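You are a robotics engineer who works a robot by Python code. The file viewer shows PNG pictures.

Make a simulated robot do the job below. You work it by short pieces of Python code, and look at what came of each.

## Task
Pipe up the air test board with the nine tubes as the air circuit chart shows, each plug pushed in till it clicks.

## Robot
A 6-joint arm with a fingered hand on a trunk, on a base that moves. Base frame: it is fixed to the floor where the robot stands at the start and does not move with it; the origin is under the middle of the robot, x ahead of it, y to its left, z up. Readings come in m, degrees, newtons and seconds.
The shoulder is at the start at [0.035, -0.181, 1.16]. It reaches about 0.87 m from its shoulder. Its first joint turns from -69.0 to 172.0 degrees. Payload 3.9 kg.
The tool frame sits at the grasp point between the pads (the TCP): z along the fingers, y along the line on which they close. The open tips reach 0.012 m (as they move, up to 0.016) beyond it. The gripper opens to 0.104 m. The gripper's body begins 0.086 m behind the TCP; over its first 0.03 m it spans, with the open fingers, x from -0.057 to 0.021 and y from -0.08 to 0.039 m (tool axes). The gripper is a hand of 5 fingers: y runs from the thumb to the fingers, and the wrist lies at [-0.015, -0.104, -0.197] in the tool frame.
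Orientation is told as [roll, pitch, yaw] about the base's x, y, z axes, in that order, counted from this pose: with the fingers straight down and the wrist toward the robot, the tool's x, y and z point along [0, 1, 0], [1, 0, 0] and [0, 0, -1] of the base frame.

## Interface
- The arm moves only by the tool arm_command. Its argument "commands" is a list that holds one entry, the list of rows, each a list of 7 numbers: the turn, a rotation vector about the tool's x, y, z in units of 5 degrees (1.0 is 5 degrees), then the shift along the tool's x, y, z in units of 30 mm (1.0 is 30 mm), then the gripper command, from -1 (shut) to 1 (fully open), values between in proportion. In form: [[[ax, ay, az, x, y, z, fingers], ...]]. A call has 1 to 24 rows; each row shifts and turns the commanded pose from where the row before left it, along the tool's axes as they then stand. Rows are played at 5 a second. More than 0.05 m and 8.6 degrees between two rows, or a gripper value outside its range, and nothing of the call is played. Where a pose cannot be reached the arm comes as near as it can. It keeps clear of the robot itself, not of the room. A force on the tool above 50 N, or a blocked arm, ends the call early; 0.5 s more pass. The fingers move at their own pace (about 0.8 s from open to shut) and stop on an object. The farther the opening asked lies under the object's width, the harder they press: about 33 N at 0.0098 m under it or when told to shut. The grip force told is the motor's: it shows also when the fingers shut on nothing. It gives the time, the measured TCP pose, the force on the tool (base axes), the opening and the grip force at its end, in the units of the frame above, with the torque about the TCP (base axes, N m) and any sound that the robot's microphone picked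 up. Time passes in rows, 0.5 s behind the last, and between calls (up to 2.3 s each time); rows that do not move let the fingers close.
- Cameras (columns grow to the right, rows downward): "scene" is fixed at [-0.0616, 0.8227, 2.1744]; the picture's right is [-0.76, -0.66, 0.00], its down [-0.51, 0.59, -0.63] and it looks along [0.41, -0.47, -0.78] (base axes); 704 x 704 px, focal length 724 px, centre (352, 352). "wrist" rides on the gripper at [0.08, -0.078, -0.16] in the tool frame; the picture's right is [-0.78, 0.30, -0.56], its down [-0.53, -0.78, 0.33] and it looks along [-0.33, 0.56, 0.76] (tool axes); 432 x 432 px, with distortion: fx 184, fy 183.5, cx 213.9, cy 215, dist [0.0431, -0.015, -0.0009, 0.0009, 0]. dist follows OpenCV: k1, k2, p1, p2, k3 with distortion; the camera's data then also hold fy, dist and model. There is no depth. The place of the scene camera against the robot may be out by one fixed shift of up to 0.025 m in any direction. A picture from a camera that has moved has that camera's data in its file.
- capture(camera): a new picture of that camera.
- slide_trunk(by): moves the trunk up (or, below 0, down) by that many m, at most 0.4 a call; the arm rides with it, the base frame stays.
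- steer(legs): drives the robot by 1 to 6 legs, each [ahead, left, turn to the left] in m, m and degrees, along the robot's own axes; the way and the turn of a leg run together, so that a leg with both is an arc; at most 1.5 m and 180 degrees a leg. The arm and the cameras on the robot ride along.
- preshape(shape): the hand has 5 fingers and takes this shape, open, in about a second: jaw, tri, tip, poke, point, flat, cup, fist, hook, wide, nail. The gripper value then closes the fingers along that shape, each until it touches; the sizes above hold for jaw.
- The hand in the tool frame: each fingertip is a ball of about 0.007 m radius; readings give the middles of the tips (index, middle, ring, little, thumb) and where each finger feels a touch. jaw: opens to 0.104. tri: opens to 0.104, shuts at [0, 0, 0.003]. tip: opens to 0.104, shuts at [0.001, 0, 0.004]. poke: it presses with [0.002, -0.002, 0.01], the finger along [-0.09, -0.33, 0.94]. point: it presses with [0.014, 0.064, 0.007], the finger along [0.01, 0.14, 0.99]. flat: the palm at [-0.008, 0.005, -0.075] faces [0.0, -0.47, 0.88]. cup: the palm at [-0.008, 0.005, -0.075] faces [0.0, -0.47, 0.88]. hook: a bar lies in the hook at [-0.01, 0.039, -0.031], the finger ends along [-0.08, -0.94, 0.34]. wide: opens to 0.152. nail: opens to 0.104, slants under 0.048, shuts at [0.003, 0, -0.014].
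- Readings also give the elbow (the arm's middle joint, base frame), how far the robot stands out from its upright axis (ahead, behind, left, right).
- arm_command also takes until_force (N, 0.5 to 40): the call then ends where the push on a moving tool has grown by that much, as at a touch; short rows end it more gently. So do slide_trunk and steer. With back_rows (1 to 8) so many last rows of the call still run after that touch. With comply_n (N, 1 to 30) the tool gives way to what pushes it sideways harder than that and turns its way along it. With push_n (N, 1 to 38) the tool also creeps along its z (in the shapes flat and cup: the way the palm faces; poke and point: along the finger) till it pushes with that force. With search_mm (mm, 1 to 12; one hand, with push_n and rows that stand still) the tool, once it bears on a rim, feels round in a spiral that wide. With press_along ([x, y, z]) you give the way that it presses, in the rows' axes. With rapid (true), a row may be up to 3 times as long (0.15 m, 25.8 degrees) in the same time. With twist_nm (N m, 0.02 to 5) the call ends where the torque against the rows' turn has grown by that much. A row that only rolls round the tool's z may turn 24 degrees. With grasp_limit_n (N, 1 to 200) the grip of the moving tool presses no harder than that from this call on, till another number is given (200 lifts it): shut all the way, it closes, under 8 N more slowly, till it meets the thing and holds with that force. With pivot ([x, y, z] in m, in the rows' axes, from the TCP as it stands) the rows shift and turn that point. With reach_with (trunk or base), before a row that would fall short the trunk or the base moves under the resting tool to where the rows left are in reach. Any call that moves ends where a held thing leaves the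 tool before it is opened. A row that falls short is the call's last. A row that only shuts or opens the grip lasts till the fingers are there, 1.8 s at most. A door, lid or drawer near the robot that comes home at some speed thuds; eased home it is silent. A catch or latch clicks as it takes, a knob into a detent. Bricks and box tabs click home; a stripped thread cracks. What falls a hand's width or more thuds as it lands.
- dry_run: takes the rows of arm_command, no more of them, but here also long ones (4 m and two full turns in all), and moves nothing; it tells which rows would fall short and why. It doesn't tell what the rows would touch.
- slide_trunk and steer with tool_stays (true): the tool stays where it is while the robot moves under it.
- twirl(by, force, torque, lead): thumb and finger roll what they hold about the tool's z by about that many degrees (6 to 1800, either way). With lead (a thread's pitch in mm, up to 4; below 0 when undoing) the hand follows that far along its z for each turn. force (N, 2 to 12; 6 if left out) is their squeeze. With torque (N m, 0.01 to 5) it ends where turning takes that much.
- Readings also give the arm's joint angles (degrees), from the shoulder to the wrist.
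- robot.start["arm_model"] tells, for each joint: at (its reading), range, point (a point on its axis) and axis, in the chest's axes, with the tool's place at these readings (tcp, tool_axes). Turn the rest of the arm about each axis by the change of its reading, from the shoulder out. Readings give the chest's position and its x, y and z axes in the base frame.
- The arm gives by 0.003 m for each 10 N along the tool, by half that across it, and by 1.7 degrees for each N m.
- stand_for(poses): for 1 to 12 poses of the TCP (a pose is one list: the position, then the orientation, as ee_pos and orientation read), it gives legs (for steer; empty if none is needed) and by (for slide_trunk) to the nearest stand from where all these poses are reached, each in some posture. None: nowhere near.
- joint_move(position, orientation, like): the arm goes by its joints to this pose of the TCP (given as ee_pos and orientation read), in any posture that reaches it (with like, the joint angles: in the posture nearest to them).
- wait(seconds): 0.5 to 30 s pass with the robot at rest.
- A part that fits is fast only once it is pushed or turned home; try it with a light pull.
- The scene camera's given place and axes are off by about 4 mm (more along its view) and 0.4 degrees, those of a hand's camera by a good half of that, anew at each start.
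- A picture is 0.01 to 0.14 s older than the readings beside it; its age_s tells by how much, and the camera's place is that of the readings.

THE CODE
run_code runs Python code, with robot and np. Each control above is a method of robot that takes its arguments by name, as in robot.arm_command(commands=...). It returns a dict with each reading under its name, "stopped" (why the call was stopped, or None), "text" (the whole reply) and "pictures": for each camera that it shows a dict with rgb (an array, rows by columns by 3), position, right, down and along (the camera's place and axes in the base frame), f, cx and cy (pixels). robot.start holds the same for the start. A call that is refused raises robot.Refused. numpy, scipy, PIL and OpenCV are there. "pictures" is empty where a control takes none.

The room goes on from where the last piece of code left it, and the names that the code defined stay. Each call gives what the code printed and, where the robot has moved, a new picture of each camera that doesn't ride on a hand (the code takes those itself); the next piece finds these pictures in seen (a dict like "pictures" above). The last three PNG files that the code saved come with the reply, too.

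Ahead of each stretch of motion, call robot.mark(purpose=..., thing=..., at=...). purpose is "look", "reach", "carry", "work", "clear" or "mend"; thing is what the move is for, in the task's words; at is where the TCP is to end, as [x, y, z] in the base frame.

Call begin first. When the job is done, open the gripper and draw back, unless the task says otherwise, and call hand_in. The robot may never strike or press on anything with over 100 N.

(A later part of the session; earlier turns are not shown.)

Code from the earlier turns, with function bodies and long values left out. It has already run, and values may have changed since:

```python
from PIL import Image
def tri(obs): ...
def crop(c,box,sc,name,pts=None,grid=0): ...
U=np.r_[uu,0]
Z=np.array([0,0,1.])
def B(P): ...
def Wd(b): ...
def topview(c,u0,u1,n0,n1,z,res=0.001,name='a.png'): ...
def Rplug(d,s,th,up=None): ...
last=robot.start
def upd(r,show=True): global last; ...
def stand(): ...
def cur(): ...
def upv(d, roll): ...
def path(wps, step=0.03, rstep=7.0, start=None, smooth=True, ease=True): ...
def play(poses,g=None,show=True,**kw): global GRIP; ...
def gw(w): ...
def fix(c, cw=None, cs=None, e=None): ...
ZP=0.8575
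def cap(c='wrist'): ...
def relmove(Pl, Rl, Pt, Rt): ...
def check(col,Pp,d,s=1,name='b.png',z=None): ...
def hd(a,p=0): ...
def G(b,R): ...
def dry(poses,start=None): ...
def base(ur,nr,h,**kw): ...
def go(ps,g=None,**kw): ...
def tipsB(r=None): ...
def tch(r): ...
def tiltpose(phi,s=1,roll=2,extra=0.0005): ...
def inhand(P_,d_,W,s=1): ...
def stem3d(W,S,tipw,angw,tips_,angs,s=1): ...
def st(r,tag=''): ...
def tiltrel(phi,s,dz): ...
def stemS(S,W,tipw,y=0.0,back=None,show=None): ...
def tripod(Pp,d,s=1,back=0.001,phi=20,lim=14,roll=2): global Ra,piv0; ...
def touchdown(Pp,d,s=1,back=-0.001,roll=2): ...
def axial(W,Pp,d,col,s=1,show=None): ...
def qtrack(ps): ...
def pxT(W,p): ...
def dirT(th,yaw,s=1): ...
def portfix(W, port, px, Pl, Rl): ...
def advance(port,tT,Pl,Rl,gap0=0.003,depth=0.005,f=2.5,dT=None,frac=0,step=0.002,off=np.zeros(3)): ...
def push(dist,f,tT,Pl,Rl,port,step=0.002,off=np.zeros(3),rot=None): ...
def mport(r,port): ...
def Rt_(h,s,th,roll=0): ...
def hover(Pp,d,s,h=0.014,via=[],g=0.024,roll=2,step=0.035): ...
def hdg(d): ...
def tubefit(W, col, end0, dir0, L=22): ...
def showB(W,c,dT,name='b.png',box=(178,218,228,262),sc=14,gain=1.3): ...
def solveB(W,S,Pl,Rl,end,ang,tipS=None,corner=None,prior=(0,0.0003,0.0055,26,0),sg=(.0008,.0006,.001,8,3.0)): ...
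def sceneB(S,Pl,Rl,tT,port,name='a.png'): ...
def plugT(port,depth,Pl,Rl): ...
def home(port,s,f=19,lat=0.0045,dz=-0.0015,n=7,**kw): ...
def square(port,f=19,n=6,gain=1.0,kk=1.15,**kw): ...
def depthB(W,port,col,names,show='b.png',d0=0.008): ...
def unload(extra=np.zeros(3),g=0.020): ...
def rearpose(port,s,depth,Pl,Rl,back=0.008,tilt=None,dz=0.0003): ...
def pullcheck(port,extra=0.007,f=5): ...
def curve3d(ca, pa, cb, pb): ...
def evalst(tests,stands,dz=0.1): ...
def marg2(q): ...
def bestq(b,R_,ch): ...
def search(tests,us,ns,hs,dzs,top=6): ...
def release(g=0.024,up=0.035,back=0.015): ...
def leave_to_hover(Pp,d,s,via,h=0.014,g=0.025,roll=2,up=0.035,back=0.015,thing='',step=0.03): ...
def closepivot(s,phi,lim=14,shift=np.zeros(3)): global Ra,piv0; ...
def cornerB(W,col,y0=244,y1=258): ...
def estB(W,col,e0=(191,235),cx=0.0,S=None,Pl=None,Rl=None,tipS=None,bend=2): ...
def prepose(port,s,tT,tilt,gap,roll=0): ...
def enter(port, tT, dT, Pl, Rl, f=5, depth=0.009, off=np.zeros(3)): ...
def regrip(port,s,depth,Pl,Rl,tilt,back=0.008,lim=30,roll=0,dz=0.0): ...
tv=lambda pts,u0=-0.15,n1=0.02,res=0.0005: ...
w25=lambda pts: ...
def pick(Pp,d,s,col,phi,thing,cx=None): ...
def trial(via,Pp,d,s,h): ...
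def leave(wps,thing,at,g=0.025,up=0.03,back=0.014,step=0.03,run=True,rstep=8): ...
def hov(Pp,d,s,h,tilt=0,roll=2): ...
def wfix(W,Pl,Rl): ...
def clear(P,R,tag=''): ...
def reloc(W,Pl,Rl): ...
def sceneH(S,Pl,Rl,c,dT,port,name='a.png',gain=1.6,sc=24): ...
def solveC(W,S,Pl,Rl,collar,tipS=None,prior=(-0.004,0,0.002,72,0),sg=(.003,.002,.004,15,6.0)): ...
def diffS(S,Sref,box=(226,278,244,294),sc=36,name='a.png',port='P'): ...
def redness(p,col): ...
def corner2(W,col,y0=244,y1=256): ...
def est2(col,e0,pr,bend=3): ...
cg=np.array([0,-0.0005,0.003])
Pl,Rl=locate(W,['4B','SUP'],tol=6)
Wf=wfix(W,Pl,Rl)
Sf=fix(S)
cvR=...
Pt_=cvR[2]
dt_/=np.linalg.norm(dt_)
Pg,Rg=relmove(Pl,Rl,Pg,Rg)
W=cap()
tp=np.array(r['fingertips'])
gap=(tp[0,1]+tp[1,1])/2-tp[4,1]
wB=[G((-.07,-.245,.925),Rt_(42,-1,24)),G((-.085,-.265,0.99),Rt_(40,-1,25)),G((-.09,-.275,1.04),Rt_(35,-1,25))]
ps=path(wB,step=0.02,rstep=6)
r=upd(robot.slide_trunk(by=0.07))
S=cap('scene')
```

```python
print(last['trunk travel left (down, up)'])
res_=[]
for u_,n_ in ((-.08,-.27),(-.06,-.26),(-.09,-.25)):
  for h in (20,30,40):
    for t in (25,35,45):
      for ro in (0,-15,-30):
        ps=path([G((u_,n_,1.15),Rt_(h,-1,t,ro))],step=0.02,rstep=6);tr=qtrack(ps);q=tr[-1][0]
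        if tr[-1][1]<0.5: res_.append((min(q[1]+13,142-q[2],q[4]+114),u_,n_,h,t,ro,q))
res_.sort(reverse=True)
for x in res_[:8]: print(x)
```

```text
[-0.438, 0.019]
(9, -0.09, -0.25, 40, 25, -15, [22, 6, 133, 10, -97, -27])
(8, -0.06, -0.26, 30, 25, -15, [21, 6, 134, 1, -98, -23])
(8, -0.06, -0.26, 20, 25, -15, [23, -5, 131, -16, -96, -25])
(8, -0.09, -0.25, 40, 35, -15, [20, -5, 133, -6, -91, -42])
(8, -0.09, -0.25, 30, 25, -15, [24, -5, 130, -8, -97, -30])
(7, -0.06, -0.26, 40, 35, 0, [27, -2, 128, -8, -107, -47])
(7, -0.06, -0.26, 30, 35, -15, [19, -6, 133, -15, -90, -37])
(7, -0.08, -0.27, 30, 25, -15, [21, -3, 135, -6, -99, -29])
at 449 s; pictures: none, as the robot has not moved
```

```python
res_=[];pl=np.array([.005,-.14,.915]);rl=np.array([-.255,-.235,.86])
for b in ((-.12,-.275,1.135),(-.135,-.27,1.13),(-.11,-.29,1.135),(-.15,-.26,1.125),(-.12,-.30,1.12)):
  for h in (30,40,50):
    for t in (12,25):
      for ro in (-15,-25,-35):
        ps=path([G(b,Rt_(h,-1,t,ro))],step=0.02,rstep=6);tr=qtrack(ps);q=tr[-1][0]
        if tr[-1][1]<0.5: res_.append((min(q[1]+11,142-q[2],q[4]+114),b,h,t,ro,q,round(np.linalg.norm(b-pl),3),round(np.linalg.norm(b-rl),3)))
res_.sort(reverse=True)
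for x in res_[:10]: print(x)
```

```text
(12, (-0.15, -0.26, 1.125), 50, 12, -15, [22, 9, 130, 29, -99, -22], np.float64(0.287), np.float64(0.286))
(10, (-0.135, -0.27, 1.13), 50, 12, -15, [21, 15, 132, 34, -97, -18], np.float64(0.288), np.float64(0.298))
(10, (-0.15, -0.26, 1.125), 40, 12, -15, [23, -1, 130, 13, -100, -23], np.float64(0.287), np.float64(0.286))
(9, (-0.135, -0.27, 1.13), 40, 12, -15, [21, 4, 133, 17, -101, -19], np.float64(0.288), np.float64(0.298))
(9, (-0.15, -0.26, 1.125), 50, 12, -25, [14, 17, 133, 36, -81, -17], np.float64(0.287), np.float64(0.286))
(8, (-0.12, -0.275, 1.135), 50, 12, -15, [19, 22, 134, 40, -94, -13], np.float64(0.287), np.float64(0.309))
(8, (-0.12, -0.275, 1.135), 30, 12, -15, [22, -2, 134, 4, -103, -19], np.float64(0.287), np.float64(0.309))
(8, (-0.15, -0.26, 1.125), 50, 12, -35, [6, 23, 134, 40, -62, -15], np.float64(0.287), np.float64(0.286))
(8, (-0.15, -0.26, 1.125), 40, 12, -25, [15, 4, 134, 19, -86, -19], np.float64(0.287), np.float64(0.286))
(7, (-0.12, -0.275, 1.135), 40, 12, -15, [20, 10, 135, 22, -100, -15], np.float64(0.287), np.float64(0.309))
at 449 s; pictures: none, as the robot has not moved
```

```python
wB=[G((-.14,-.272,1.138),Rt_(42,-1,15,-15)),G((-.115,-.28,1.135),Rt_(28,-1,12,-15))]
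ps=path(wB,step=0.018,rstep=6);tr=qtrack(ps);print([(t[0][1],t[0][2],t[0][4]) for t in tr])
r=go(ps,-1,show=False);st(r)
S=cap('scene');crop(fix(S),(230,225,390,445),5,'a.png',grid=10);W=cap();Image.fromarray(W['rgb']).resize((864,864),Image.BICUBIC).save('c.png')
```

```text
[(-7, 127, -107), (-5, 130, -107), (-3, 132, -105), (2, 134, -102), (-1, 134, -103), (-2, 135, -103), (-3, 135, -103)]
 z 1.1386 w 0.0 ff 7.3 F [ 0.3 -0.1 -1.1]  
   tips [[9.7, 3.9, 4.8], [-7.5, 6.5, 6.3], [0.6, -11.8, 4.1]] touch [None, None, None]
at 451 s; pictures: scene, a.png, c.png
```

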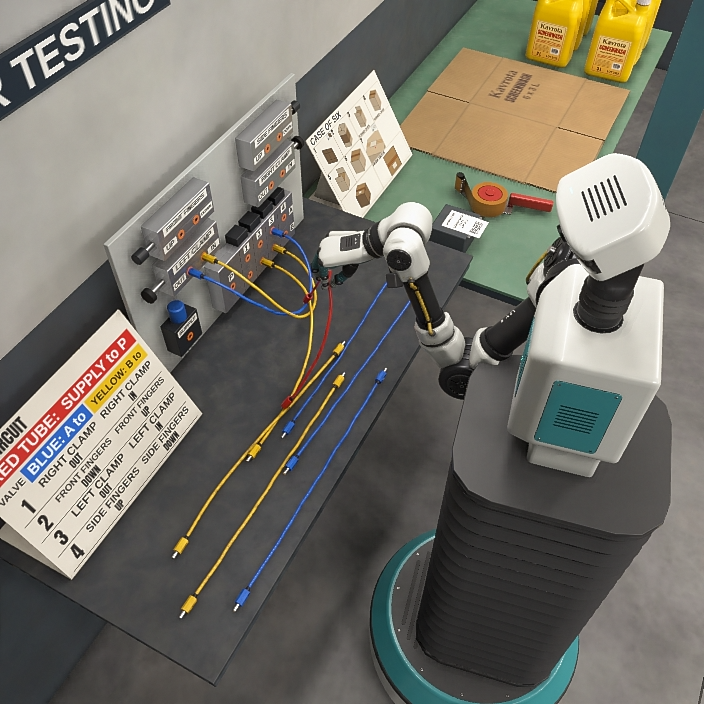

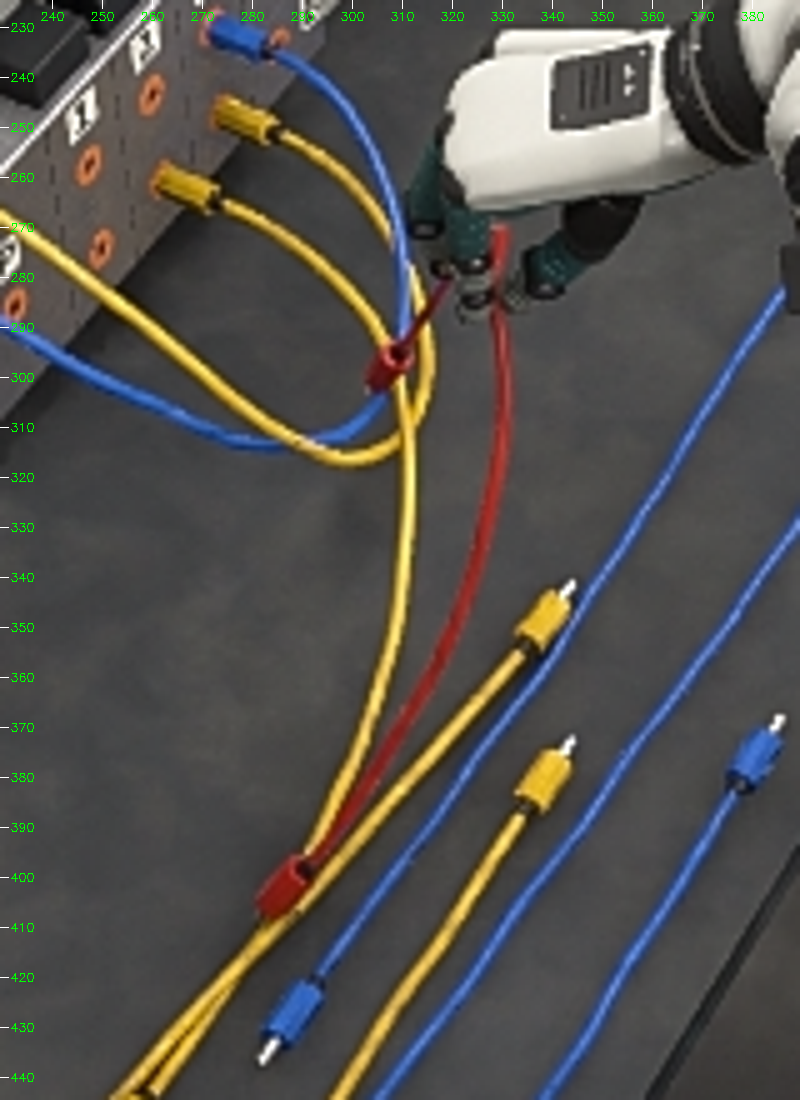

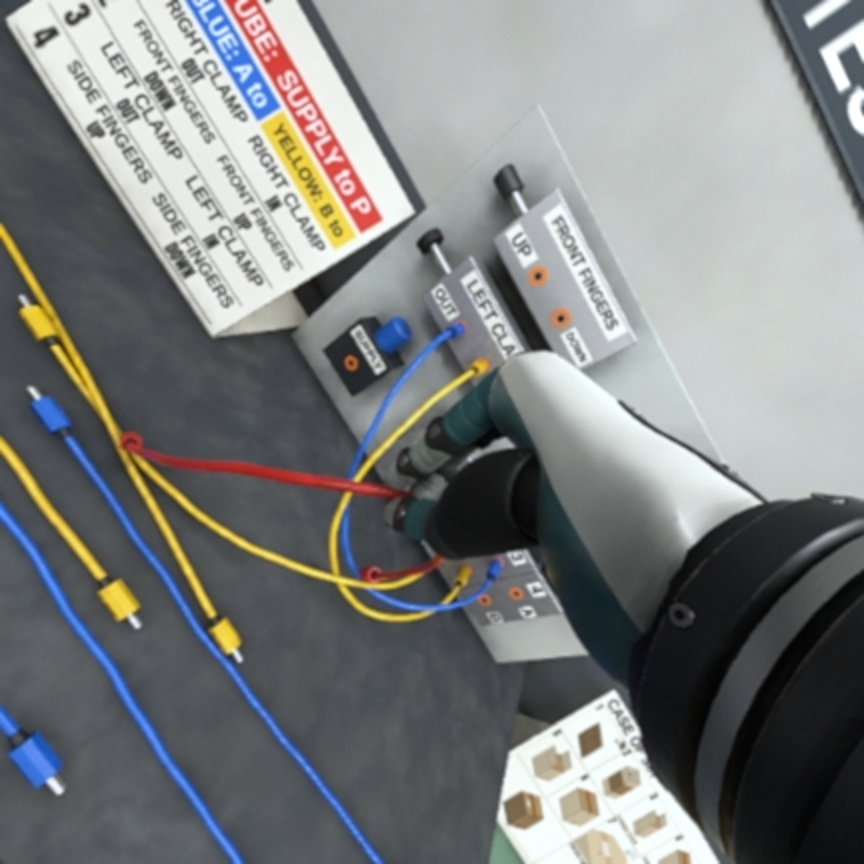

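```python
Wf=fix(W);Sf=fix(S);p,res_=tri([(Wf,(185.5,287)),(Sf,(308,296.5))]);print('rR rear',np.round(B(p),3),res_)
p,res_=tri([(Wf,(66,220.5)),(Sf,(289.5,398))]);print('rL rear',np.round(B(p),3),res_)
r=upd(robot.slide_trunk(by=0.017))
ps=path([G((-.10,-.283,1.157),Rt_(18,-1,14,-15))],step=0.015,rstep=5,ease=False);tr=qtrack(ps);print([(t[0][1],t[0][2],t[0][4]) for t in tr])
r=go(ps,-1,show=False);st(r)
S=cap('scene');crop(fix(S),(230,225,390,445),5,'a.png',grid=10);W=cap();Image.fromarray(W['rgb']).resize((864,864),Image.BICUBIC).save('c.png')
```

```text
rR rear [-0.017 -0.173  0.95 ] [np.float64(0.00044731850405131825), np.float64(0.00044731850405123444)]
rL rear [-0.247 -0.255  0.886] [np.float64(4.8738302394396856e-05), np.float64(4.8738302394220334e-05)]
t 452.3 B [-0.1143 -0.2809  1.1567] o [-12.2, -14.8, 41.8] F(u,n,z) [-0.  -0.6 -0.2] w 0.0 ff 6.5 q [  22   -4  135    0 -104  -20] | stop: None {}
[(-6, 135, -104), (-8, 134, -103), (-11, 133, -101)]
 z 1.1582 w 0.0 ff 7.1 F [0.  0.1 0.5]  
   tips [[9.7, 3.9, 4.8], [-7.5, 6.5, 6.3], [0.6, -11.8, 4.1]] touch [None, None, None]
at 455 s; pictures: scene, a.png, c.png
```

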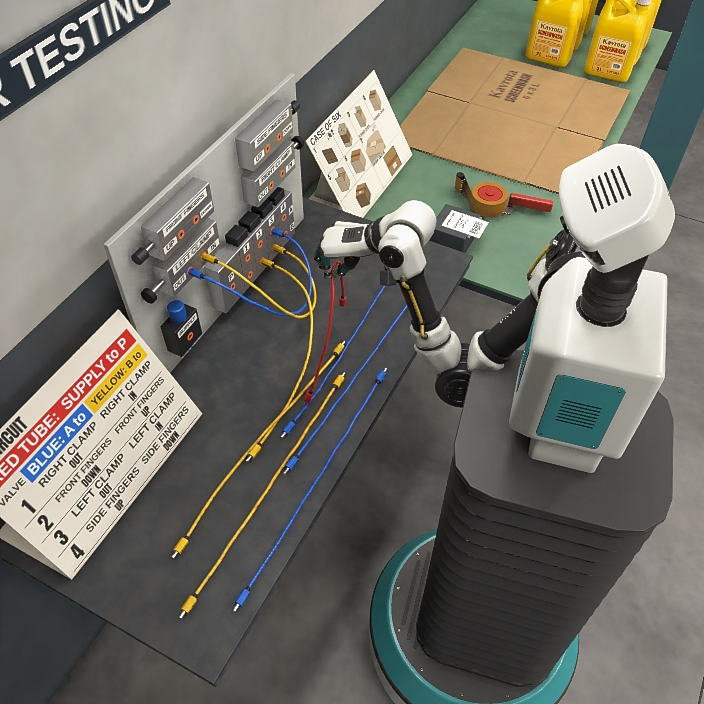

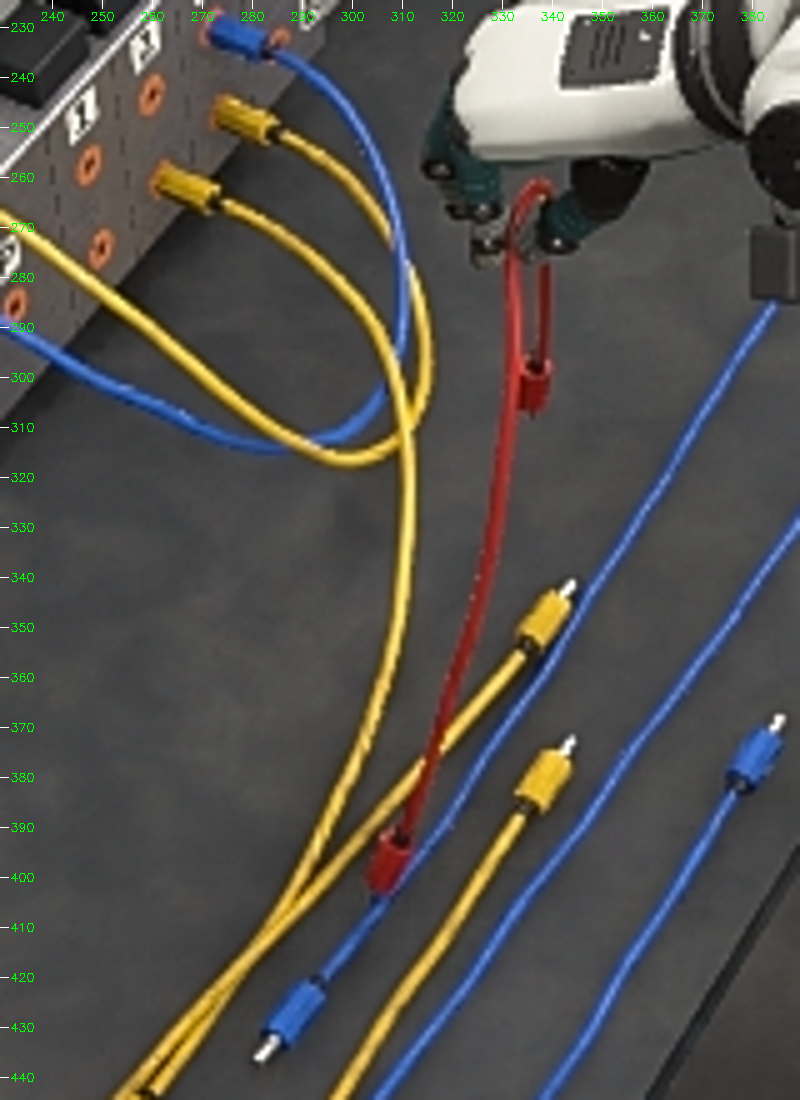

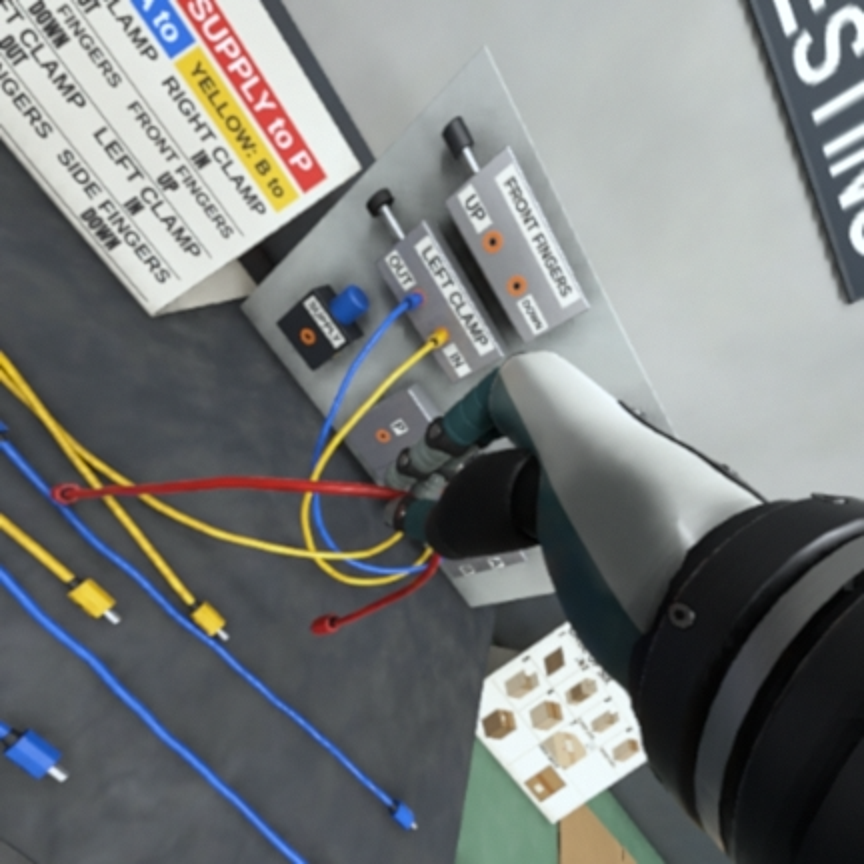

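```python
tests={'hi':((-.15,-.225,1.14),Rt_(-3,-1,8,-10)),'mid':((-.15,-.21,1.0),Rt_(-7,-1,3,-5)),'lay':((-.15,-.203,.885),Rt_(-7,-1,0))}
evalst(tests,[tuple(np.round(stand(),3)),(-.24,-.775,16),(-.24,-.775,20),(-.28,-.76,15)],dz=0.187)
tests2={'pk':((.118,-.236,.895),Rt_(-7,-1,0,2)),'pk2':((.118,-.236,.865),Rt_(-7,-1,21,2)),'over':((.0,-.15,.97),Rt_(60,-1,25,0)),'P':((-.07,-.025,.955),Rt_(90,-1,30,0)),'P38':((-.07,-.02,.955),Rt_(90,-1,38,0))}
evalst(tests2,[tuple(np.round(stand(),3)),(-.24,-.775,16),(-.24,-.775,20),(-.28,-.76,15)],dz=0.1)
```

```text
(np.float64(-0.241), np.float64(-0.774), np.float64(10.832)) {'hi': (1, [-21, 112, -92]), 'mid': (8, [-14, 100, -78]), 'lay': (14, [-9, 83, -65])}
(-0.24, -0.775, 16) {'hi': (9, [-14, 116, -97]), 'mid': (15, [-8, 104, -81]), 'lay': (19, [-3, 88, -67])}
(-0.24, -0.775, 20) {'hi': (14, [-7, 119, -100]), 'mid': (20, [-2, 107, -84]), 'lay': (24, [1, 91, -69])}
(-0.28, -0.76, 15) {'hi': (14, [-8, 121, -101]), 'mid': (20, [-2, 109, -83]), 'lay': (23, [1, 93, -68])}
(np.float64(-0.241), np.float64(-0.774), np.float64(10.832)) {'pk': (39, [45, 104, -72]), 'pk2': (37, [25, 98, -78]), 'over': (33, [29, 100, -81]), 'P': (14, [17, 39, -77]), 'P38': (26, [18, 52, -73])}
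(-0.24, -0.775, 16) {'pk': (22, [62, 108, -59]), 'pk2': (37, [35, 102, -78]), 'over': (40, [40, 104, -74]), 'P': (25, [24, 51, -79]), 'P38': (34, [25, 60, -73])}
(-0.24, -0.775, 20) {'pk': (-99, None), 'pk2': (38, [45, 105, -76]), 'over': (32, [52, 107, -65]), 'P': (32, [29, 58, -79]), 'P38': (40, [31, 65, -72])}
(-0.28, -0.76, 15) {'pk': (-99, None), 'pk2': (41, [43, 103, -73]), 'over': (35, [49, 105, -68]), 'P': (28, [27, 54, -81]), 'P38': (37, [29, 62, -75])}
at 455 s; pictures: none, as the robot has not moved
```

```python
Wf=fix(W);Sf=fix(S);p,res_=tri([(Wf,(35,246.5)),(Sf,(309,394))]);print('rL rear',np.round(B(p),3),res_)
p,res_=tri([(Wf,(165,312))    ,(Sf,(337,298))]);print('rR rear',np.round(B(p),3),res_)
r=go(path([G((-.10,-.275,1.165),Rt_(14,-1,2,-15))],step=0.015,rstep=5,ease=False),-1,show=False)
s_=stand();base(s_[0],s_[1],16)
ps=path([G((-.148,-.222,1.165),Rt_(-4,-1,0,-17))],step=0.018,rstep=5);tr=qtrack(ps);print([(t[0][1],t[0][2],t[0][4]) for t in tr])
r=go(ps,-1,show=False);st(r)
S=cap('scene');crop(fix(S),(210,225,370,445),5,'a.png',grid=10);W=cap();Image.fromarray(W['rgb']).resize((864,864),Image.BICUBIC).save('c.png')
```

```text
rL rear [-0.213 -0.283  0.879] [np.float64(0.0010456271794828172), np.float64(0.0010456271794829846)]
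rR rear [ 0.031 -0.224  0.924] [np.float64(0.0020535198689439877), np.float64(0.0020535198689437843)]
t 457.4 B [-0.1478 -0.2646  1.1675] o [-2.0, -15.2, 32.9] F(u,n,z) [-0.2 -0.  -0.8] w 0.0 ff 6.9 q [  25    0  134    1 -106   -3] | stop: None {}
stand [-0.2368 -0.7792 16.5323]
[(0, 133, -105), (-3, 131, -103), (-6, 128, -100), (-8, 125, -98), (-10, 122, -96), (-11, 121, -95)]
 z 1.1693 w 0.0 ff 7.3 F [ 1.  -0.5  0.7]  
   tips [[9.7, 3.9, 4.8], [-7.5, 6.5, 6.3], [0.6, -11.8, 4.1]] touch [None, None, None]
at 461 s; pictures: scene, a.png, c.png
```

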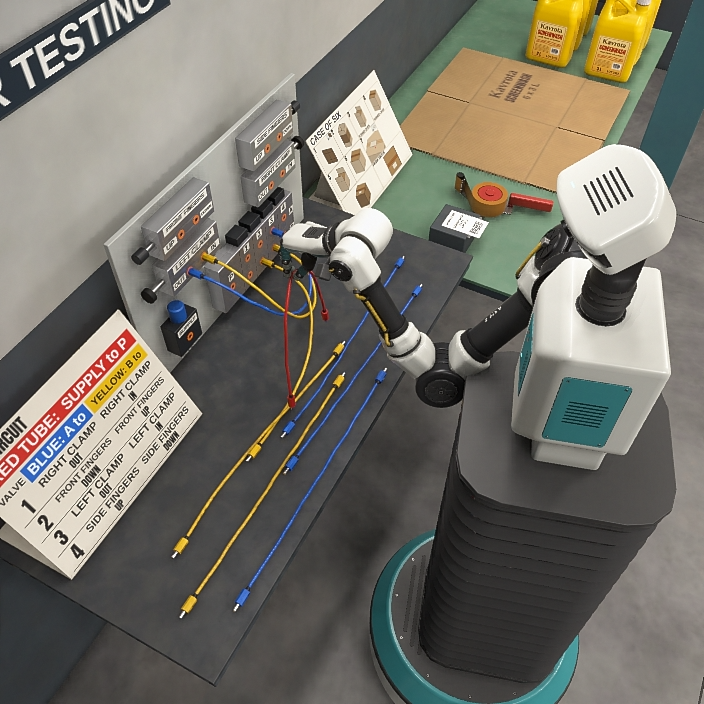

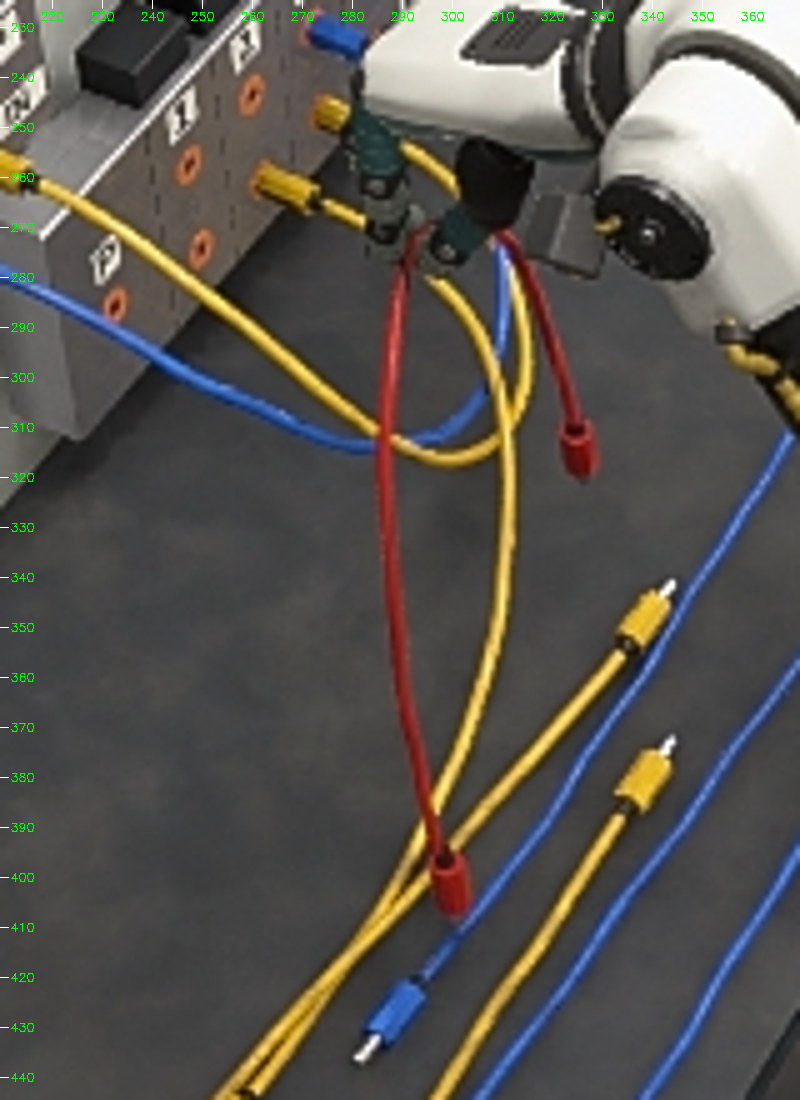

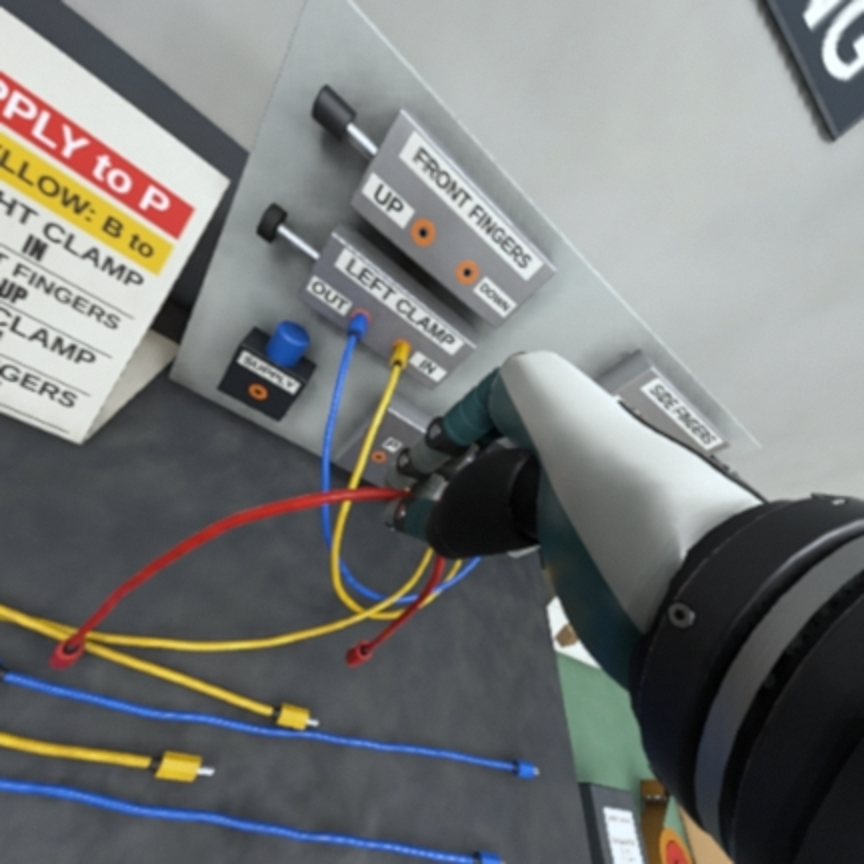

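```python
Wf=fix(W);Sf=fix(S);p,res_=tri([(Wf,(36,323.5)),(Sf,(298.7,396.5))]);print('rL rear',np.round(B(p),3),res_)
p,res_=tri([(Wf,(181.5,324.5)),(Sf,(324.5,310.5))]);print('rR rear',np.round(B(p),3),res_)
res_=[]
for z in (1.18,1.195):
  for t in (-8,-16):
    for ro in (-8,-17,-25):
        ps=path([G((-.148,-.215,z),Rt_(-6,-1,t,ro))],step=0.02,rstep=6);tr=qtrack(ps);q=tr[-1][0];print(z,t,ro,q,tr[-1][1])
```

```text
rL rear [-0.244 -0.269  0.9  ] [np.float64(0.0071777454235232635), np.float64(0.007177745423523369)]
rR rear [-0.04  -0.228  0.953] [np.float64(0.0008115788395412842), np.float64(0.0008115788395412219)]
1.18 -8 -8 [35, -2, 119, -12, -108, 16] 0.0
1.18 -8 -17 [30, -5, 123, -16, -98, 13] 0.0
1.18 -8 -25 [24, -8, 126, -19, -88, 11] 0.0
1.18 -16 -8 [32, 5, 122, 2, -107, 27] 0.0
1.18 -16 -17 [27, 3, 127, -3, -98, 23] 0.0
1.18 -16 -25 [21, 0, 130, -7, -87, 20] 0.0
1.195 -8 -8 [38, -2, 118, -12, -111, 16] 0.0
1.195 -8 -17 [32, -5, 123, -17, -101, 13] 0.0
1.195 -8 -25 [27, -8, 127, -20, -90, 10] 0.0
1.195 -16 -8 [35, 5, 122, 2, -110, 27] 0.0
1.195 -16 -17 [29, 3, 127, -3, -100, 23] 0.0
1.195 -16 -25 [24, 0, 130, -7, -90, 20] 0.0
at 461 s; pictures: none, as the robot has not moved
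```

```python
wA=[G((-.155,-.195,1.185),Rt_(-24,-1,-14,-15))]
wB=[G((-.16,-.19,1.125),Rt_(-24,-1,-8,-12)),G((-.158,-.198,1.07),Rt_(-12,-1,-2,-10)),G((-.155,-.208,0.98),Rt_(-6,-1,0,-8)),G((-.152,-.21,.89),Rt_(-5,-1,0,-4))]
ps=path(wA+wB,step=0.022,rstep=6);tr=qtrack(ps);print([(t[0][1],t[0][2],t[0][4]) for t in tr]);print(dry(ps)[:120])
```

```text
[(-11, 120, -95), (-11, 119, -95), (-11, 117, -95), (-11, 115, -94), (-11, 113, -93), (-12, 110, -92), (-12, 108, -90), (-11, 108, -88), (-10, 108, -87), (-10, 107, -85), (-9, 107, -83), (-8, 106, -80), (-8, 104, -77), (-7, 103, -75), (-7, 101, -72), (-6, 98, -70), (-5, 95, -67), (-5, 92, -65), (-4, 91, -64)]
every row is in reach
fingertips at the last pose, as now bent (base frame): [[0.717, 0.137, 0.888], [0.722, 0.12, 0.887
at 462 s; pictures: scene
```

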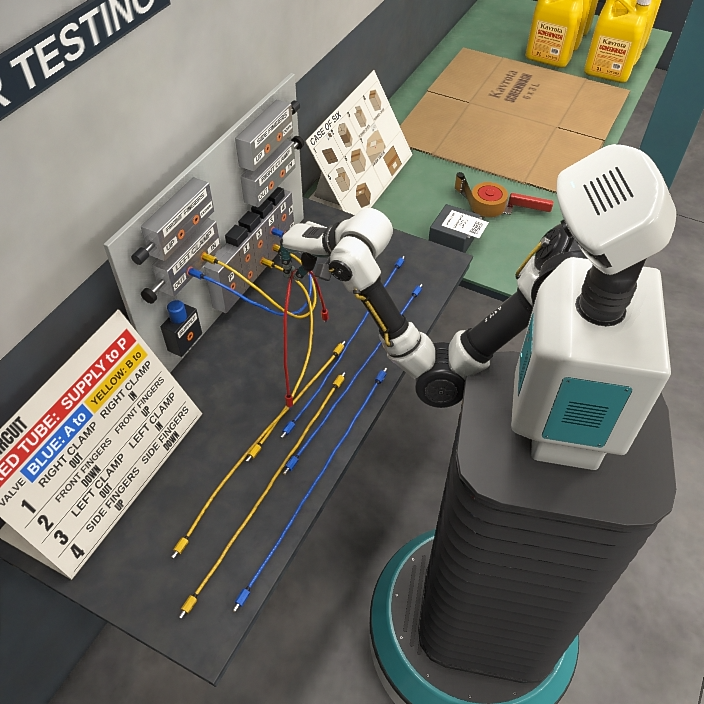

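```python
wA=[G((-.185,-.185,1.185),Rt_(-22,-1,-16,-14)),G((-.175,-.187,1.15),Rt_(-22,-1,-12,-12)),G((-.11,-.205,1.10),Rt_(-12,-1,12,-10))]
ps=path(wA,step=0.016,rstep=5);tr=qtrack(ps);print([(t[0][1],t[0][2],t[0][4]) for t in tr]);t=dry(ps);print(t[:120])
if t.startswith('every'):
    r=play(ps,-1,show=False);st(r)
    S=cap('scene');W=cap();crop(fix(S),(210,225,370,445),5,'a.png',grid=10);Image.fromarray(W['rgb']).resize((864,864),Image.BICUBIC).save('c.png')
```

```text
[(-11, 120, -95), (-12, 118, -94), (-13, 116, -94), (-13, 113, -93), (-13, 112, -93), (-13, 111, -92), (-12, 110, -92), (-12, 109, -92), (-11, 109, -92), (-10, 108, -92), (-9, 107, -92), (-9, 107, -92), (-8, 106, -91)]
every row is in reach
fingertips at the last pose, as now bent (base frame): [[0.733, 0.096, 1.096], [0.735, 0.078, 1.09
 z 1.1032 w 0.0 ff 6.9 F [-0.2 -0.   0. ]  
   tips [[9.7, 3.9, 4.8], [-7.5, 6.5, 6.3], [0.6, -11.8, 4.1]] touch [None, None, None]
at 466 s; pictures: scene, a.png, c.png
```

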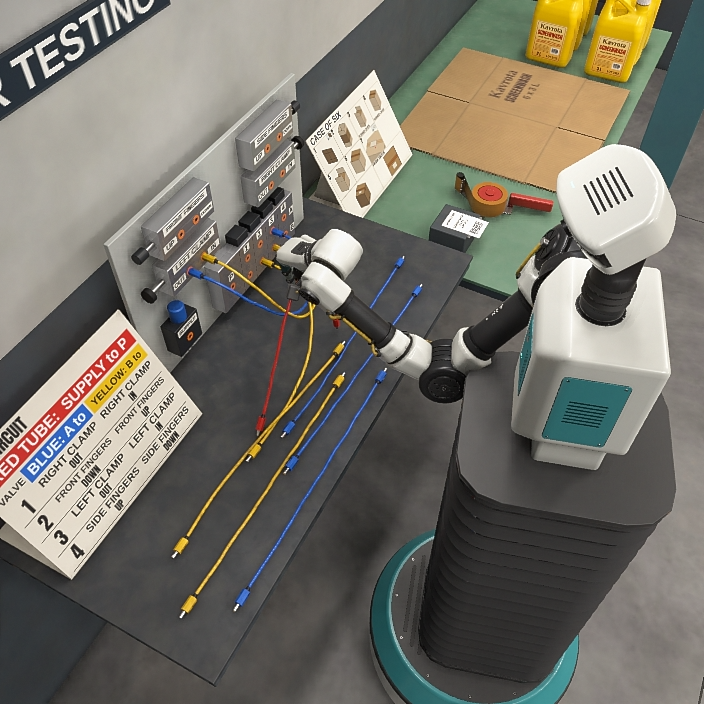

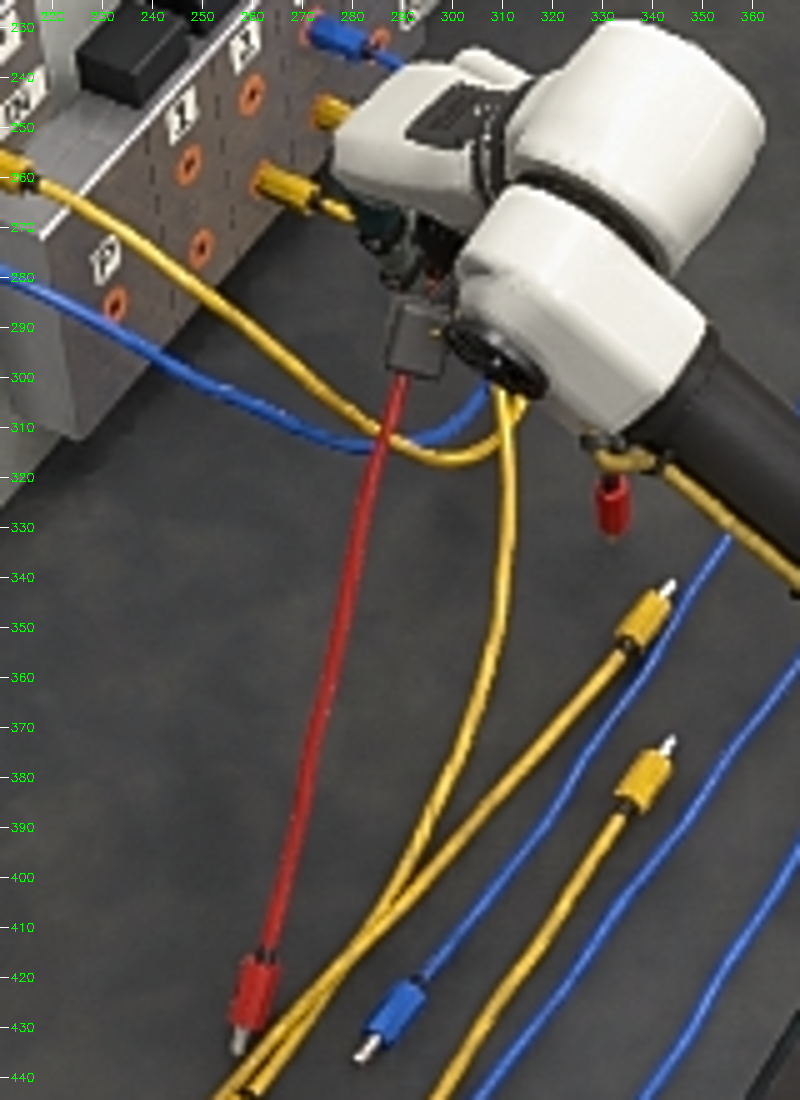

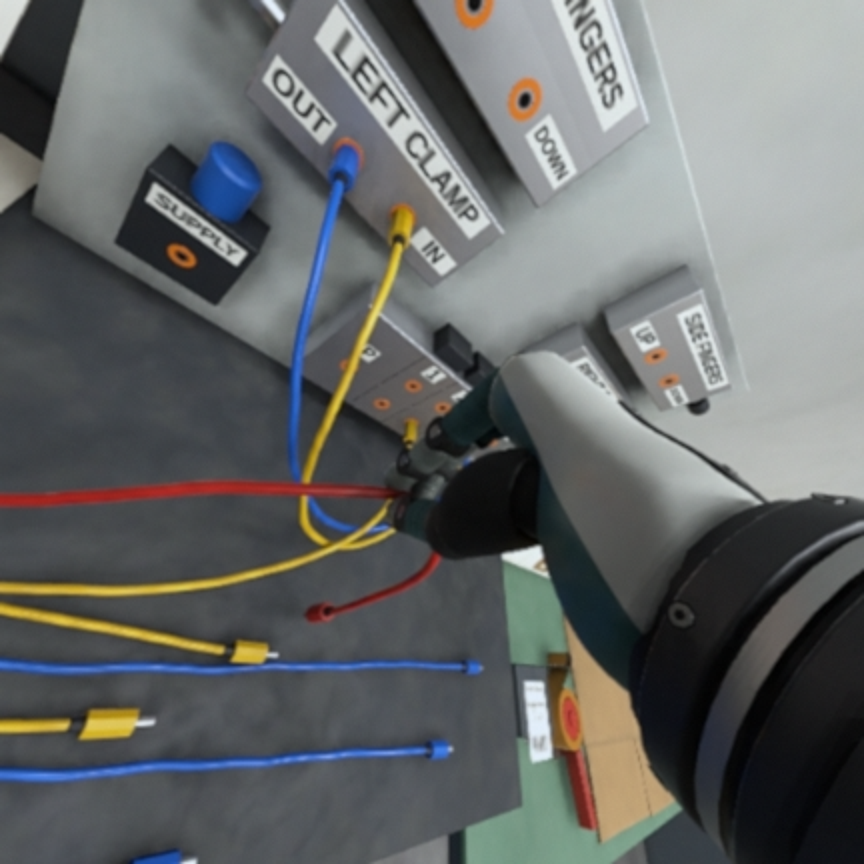

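```python
wA=[G((-.165,-.245,1.045),Rt_(-6,-1,10,-12)),G((-.165,-.28,0.97),Rt_(-2,-1,4,-12)),G((-.16,-.272,0.915),Rt_(-2,-1,0,-10)),G((-.158,-.238,0.885),Rt_(-3,-1,0,-8))]
ps=path(wA,step=0.018,rstep=5);tr=qtrack(ps);print([(t[0][1],t[0][2],t[0][4]) for t in tr]);t=dry(ps);print(t[:120])
if t.startswith('every'):
    r=play(ps,-1,show=False);st(r)
    S=cap('scene');topview(fix(S),-0.65,0.30,-0.40,0.0,ZP,0.00075,'a.png');
```

```text
[(-9, 107, -90), (-12, 108, -88), (-14, 109, -85), (-17, 110, -82), (-19, 110, -79), (-21, 111, -76), (-21, 112, -74), (-20, 113, -72), (-20, 114, -70), (-19, 114, -67), (-17, 113, -65), (-15, 111, -64), (-13, 109, -62), (-11, 106, -61), (-9, 103, -60), (-8, 98, -59), (-7, 96, -58)]
would fall short: row 2, 3, 4, 5, 6, 7, 8, 9, 10 (row 2: the arm would meet the robot's body; short by 0.007 m and 1.0 d
at 466 s; pictures: scene
```

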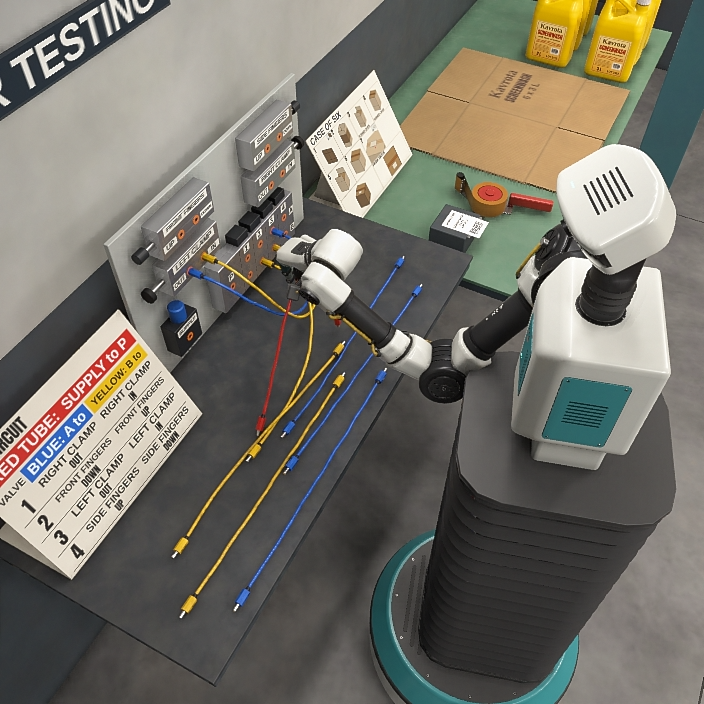

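```python
for wA in ([G((-.145,-.235,1.045),Rt_(0,-1,2,-8)),G((-.15,-.272,0.97),Rt_(3,-1,-6,-6)),G((-.15,-.268,0.915),Rt_(2,-1,-5,-5)),G((-.15,-.238,0.885),Rt_(-2,-1,0,-4))],
           [G((-.14,-.23,1.045),Rt_(2,-1,-2,-6)),G((-.14,-.265,0.97),Rt_(5,-1,-10,-4)),G((-.14,-.263,0.915),Rt_(4,-1,-8,-3)),G((-.145,-.238,0.885),Rt_(0,-1,-2,-3))]):
    ps=path(wA,step=0.018,rstep=5);tr=qtrack(ps);print([t[0][1] for t in tr]);t=dry(ps);print(t[:120])
    if t.startswith('every'):
        r=play(ps,-1,show=False);st(r)
        S=cap('scene');topview(fix(S),-0.65,0.30,-0.40,0.0,ZP,0.00075,'a.png');break
```

```text
[-8, -8, -8, -8, -7, -6, -5, -4, -3, -3, -3, -3, -3, -4, -5, -5]
would fall short: row 10, 11, 12, 13, 14, 15, 16 (row 10: the arm would meet the robot's body; short by 0.009 m and 1.0 
[-8, -7, -5, -3, -1, 0, 2, 3, 4, 6, 5, 4, 3, 1, -1, -2]
every row is in reach
fingertips at the last pose, as now bent (base frame): [[0.689, 0.125, 0.883], [0.695, 0.108, 0.88
 z 0.8885 w 0.0 ff 7.0 F [-0.3 -0.8 -0.2]  
   tips [[9.7, 3.9, 4.8], [-7.5, 6.5, 6.3], [0.6, -11.8, 4.1]] touch [None, None, None]
at 470 s; pictures: scene, a.png
```

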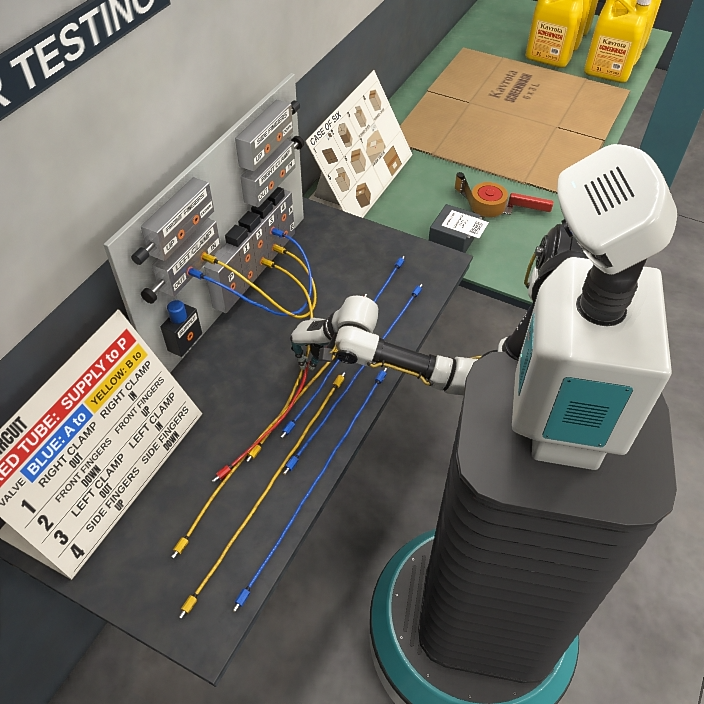

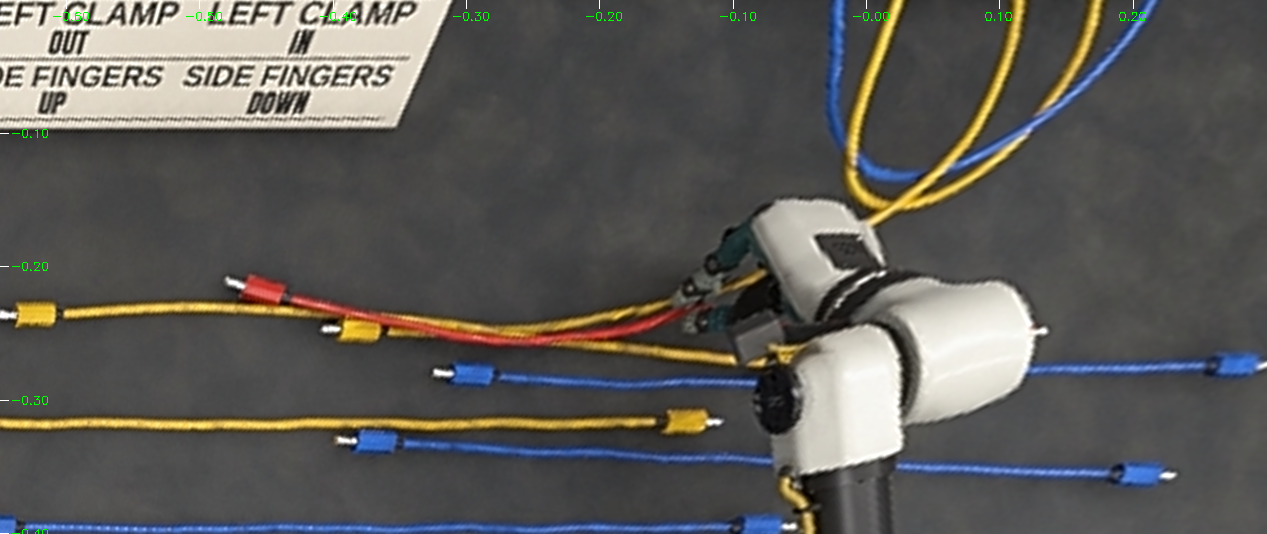

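```python
TH=0;PIN=np.array([0,-.0005,.004])
P,R=cur();Pp=Wd([.109,-.247,ZP]);d=hd(-2)
robot.mark(purpose='mend',thing="red tube's right plug",at=Pp.tolist())
ps=[(P,R)]+path([(P+0.035*Z+0.015*U,R),hov(Pp,d,-1,0.087+0.03)],step=0.035,rstep=8);print([t[2] for t in qtrack(ps)])
r=go(ps,gw(0.025));r=upd(robot.slide_trunk(by=-0.087))
W,P_,d_=check('r',Pp,d,-1);print(np.round(B(P_),4),hdg(d_))
S=cap('scene');topview(fix(S),-0.65,0.30,-0.40,0.0,ZP,0.00075,'a.png');
```

```text
[20, 21, 25, 31, 34, 33, 32, 32, 33, 26, 21]
t 474.2 B [ 0.1097 -0.2473  0.9769] o [-0.1, 1.9, 11.6] F(u,n,z) [-0.7  0.8 -0.3] w 0.0247 ff 0.0 q [-15  63 110  36 -58  44] | stop: None {"joints allow a turn about the tool's z of": [90.0, -110.0]}
t 475.9 B [ 0.1091 -0.2474  0.8923] o [-0.1, 1.9, 11.6] F(u,n,z) [ 0.  -0.4  0.2] w 0.0247 ff 0.1 q [-18  67 112  36 -55  49] | stop: None {}
   plug vs pinch: fwd -0.0000 y -0.0016 up -0.0306 yaw 4.2
[ 0.1093 -0.2507  0.8575] 2.134580919987086
at 476 s; pictures: scene, b.png, a.png
```

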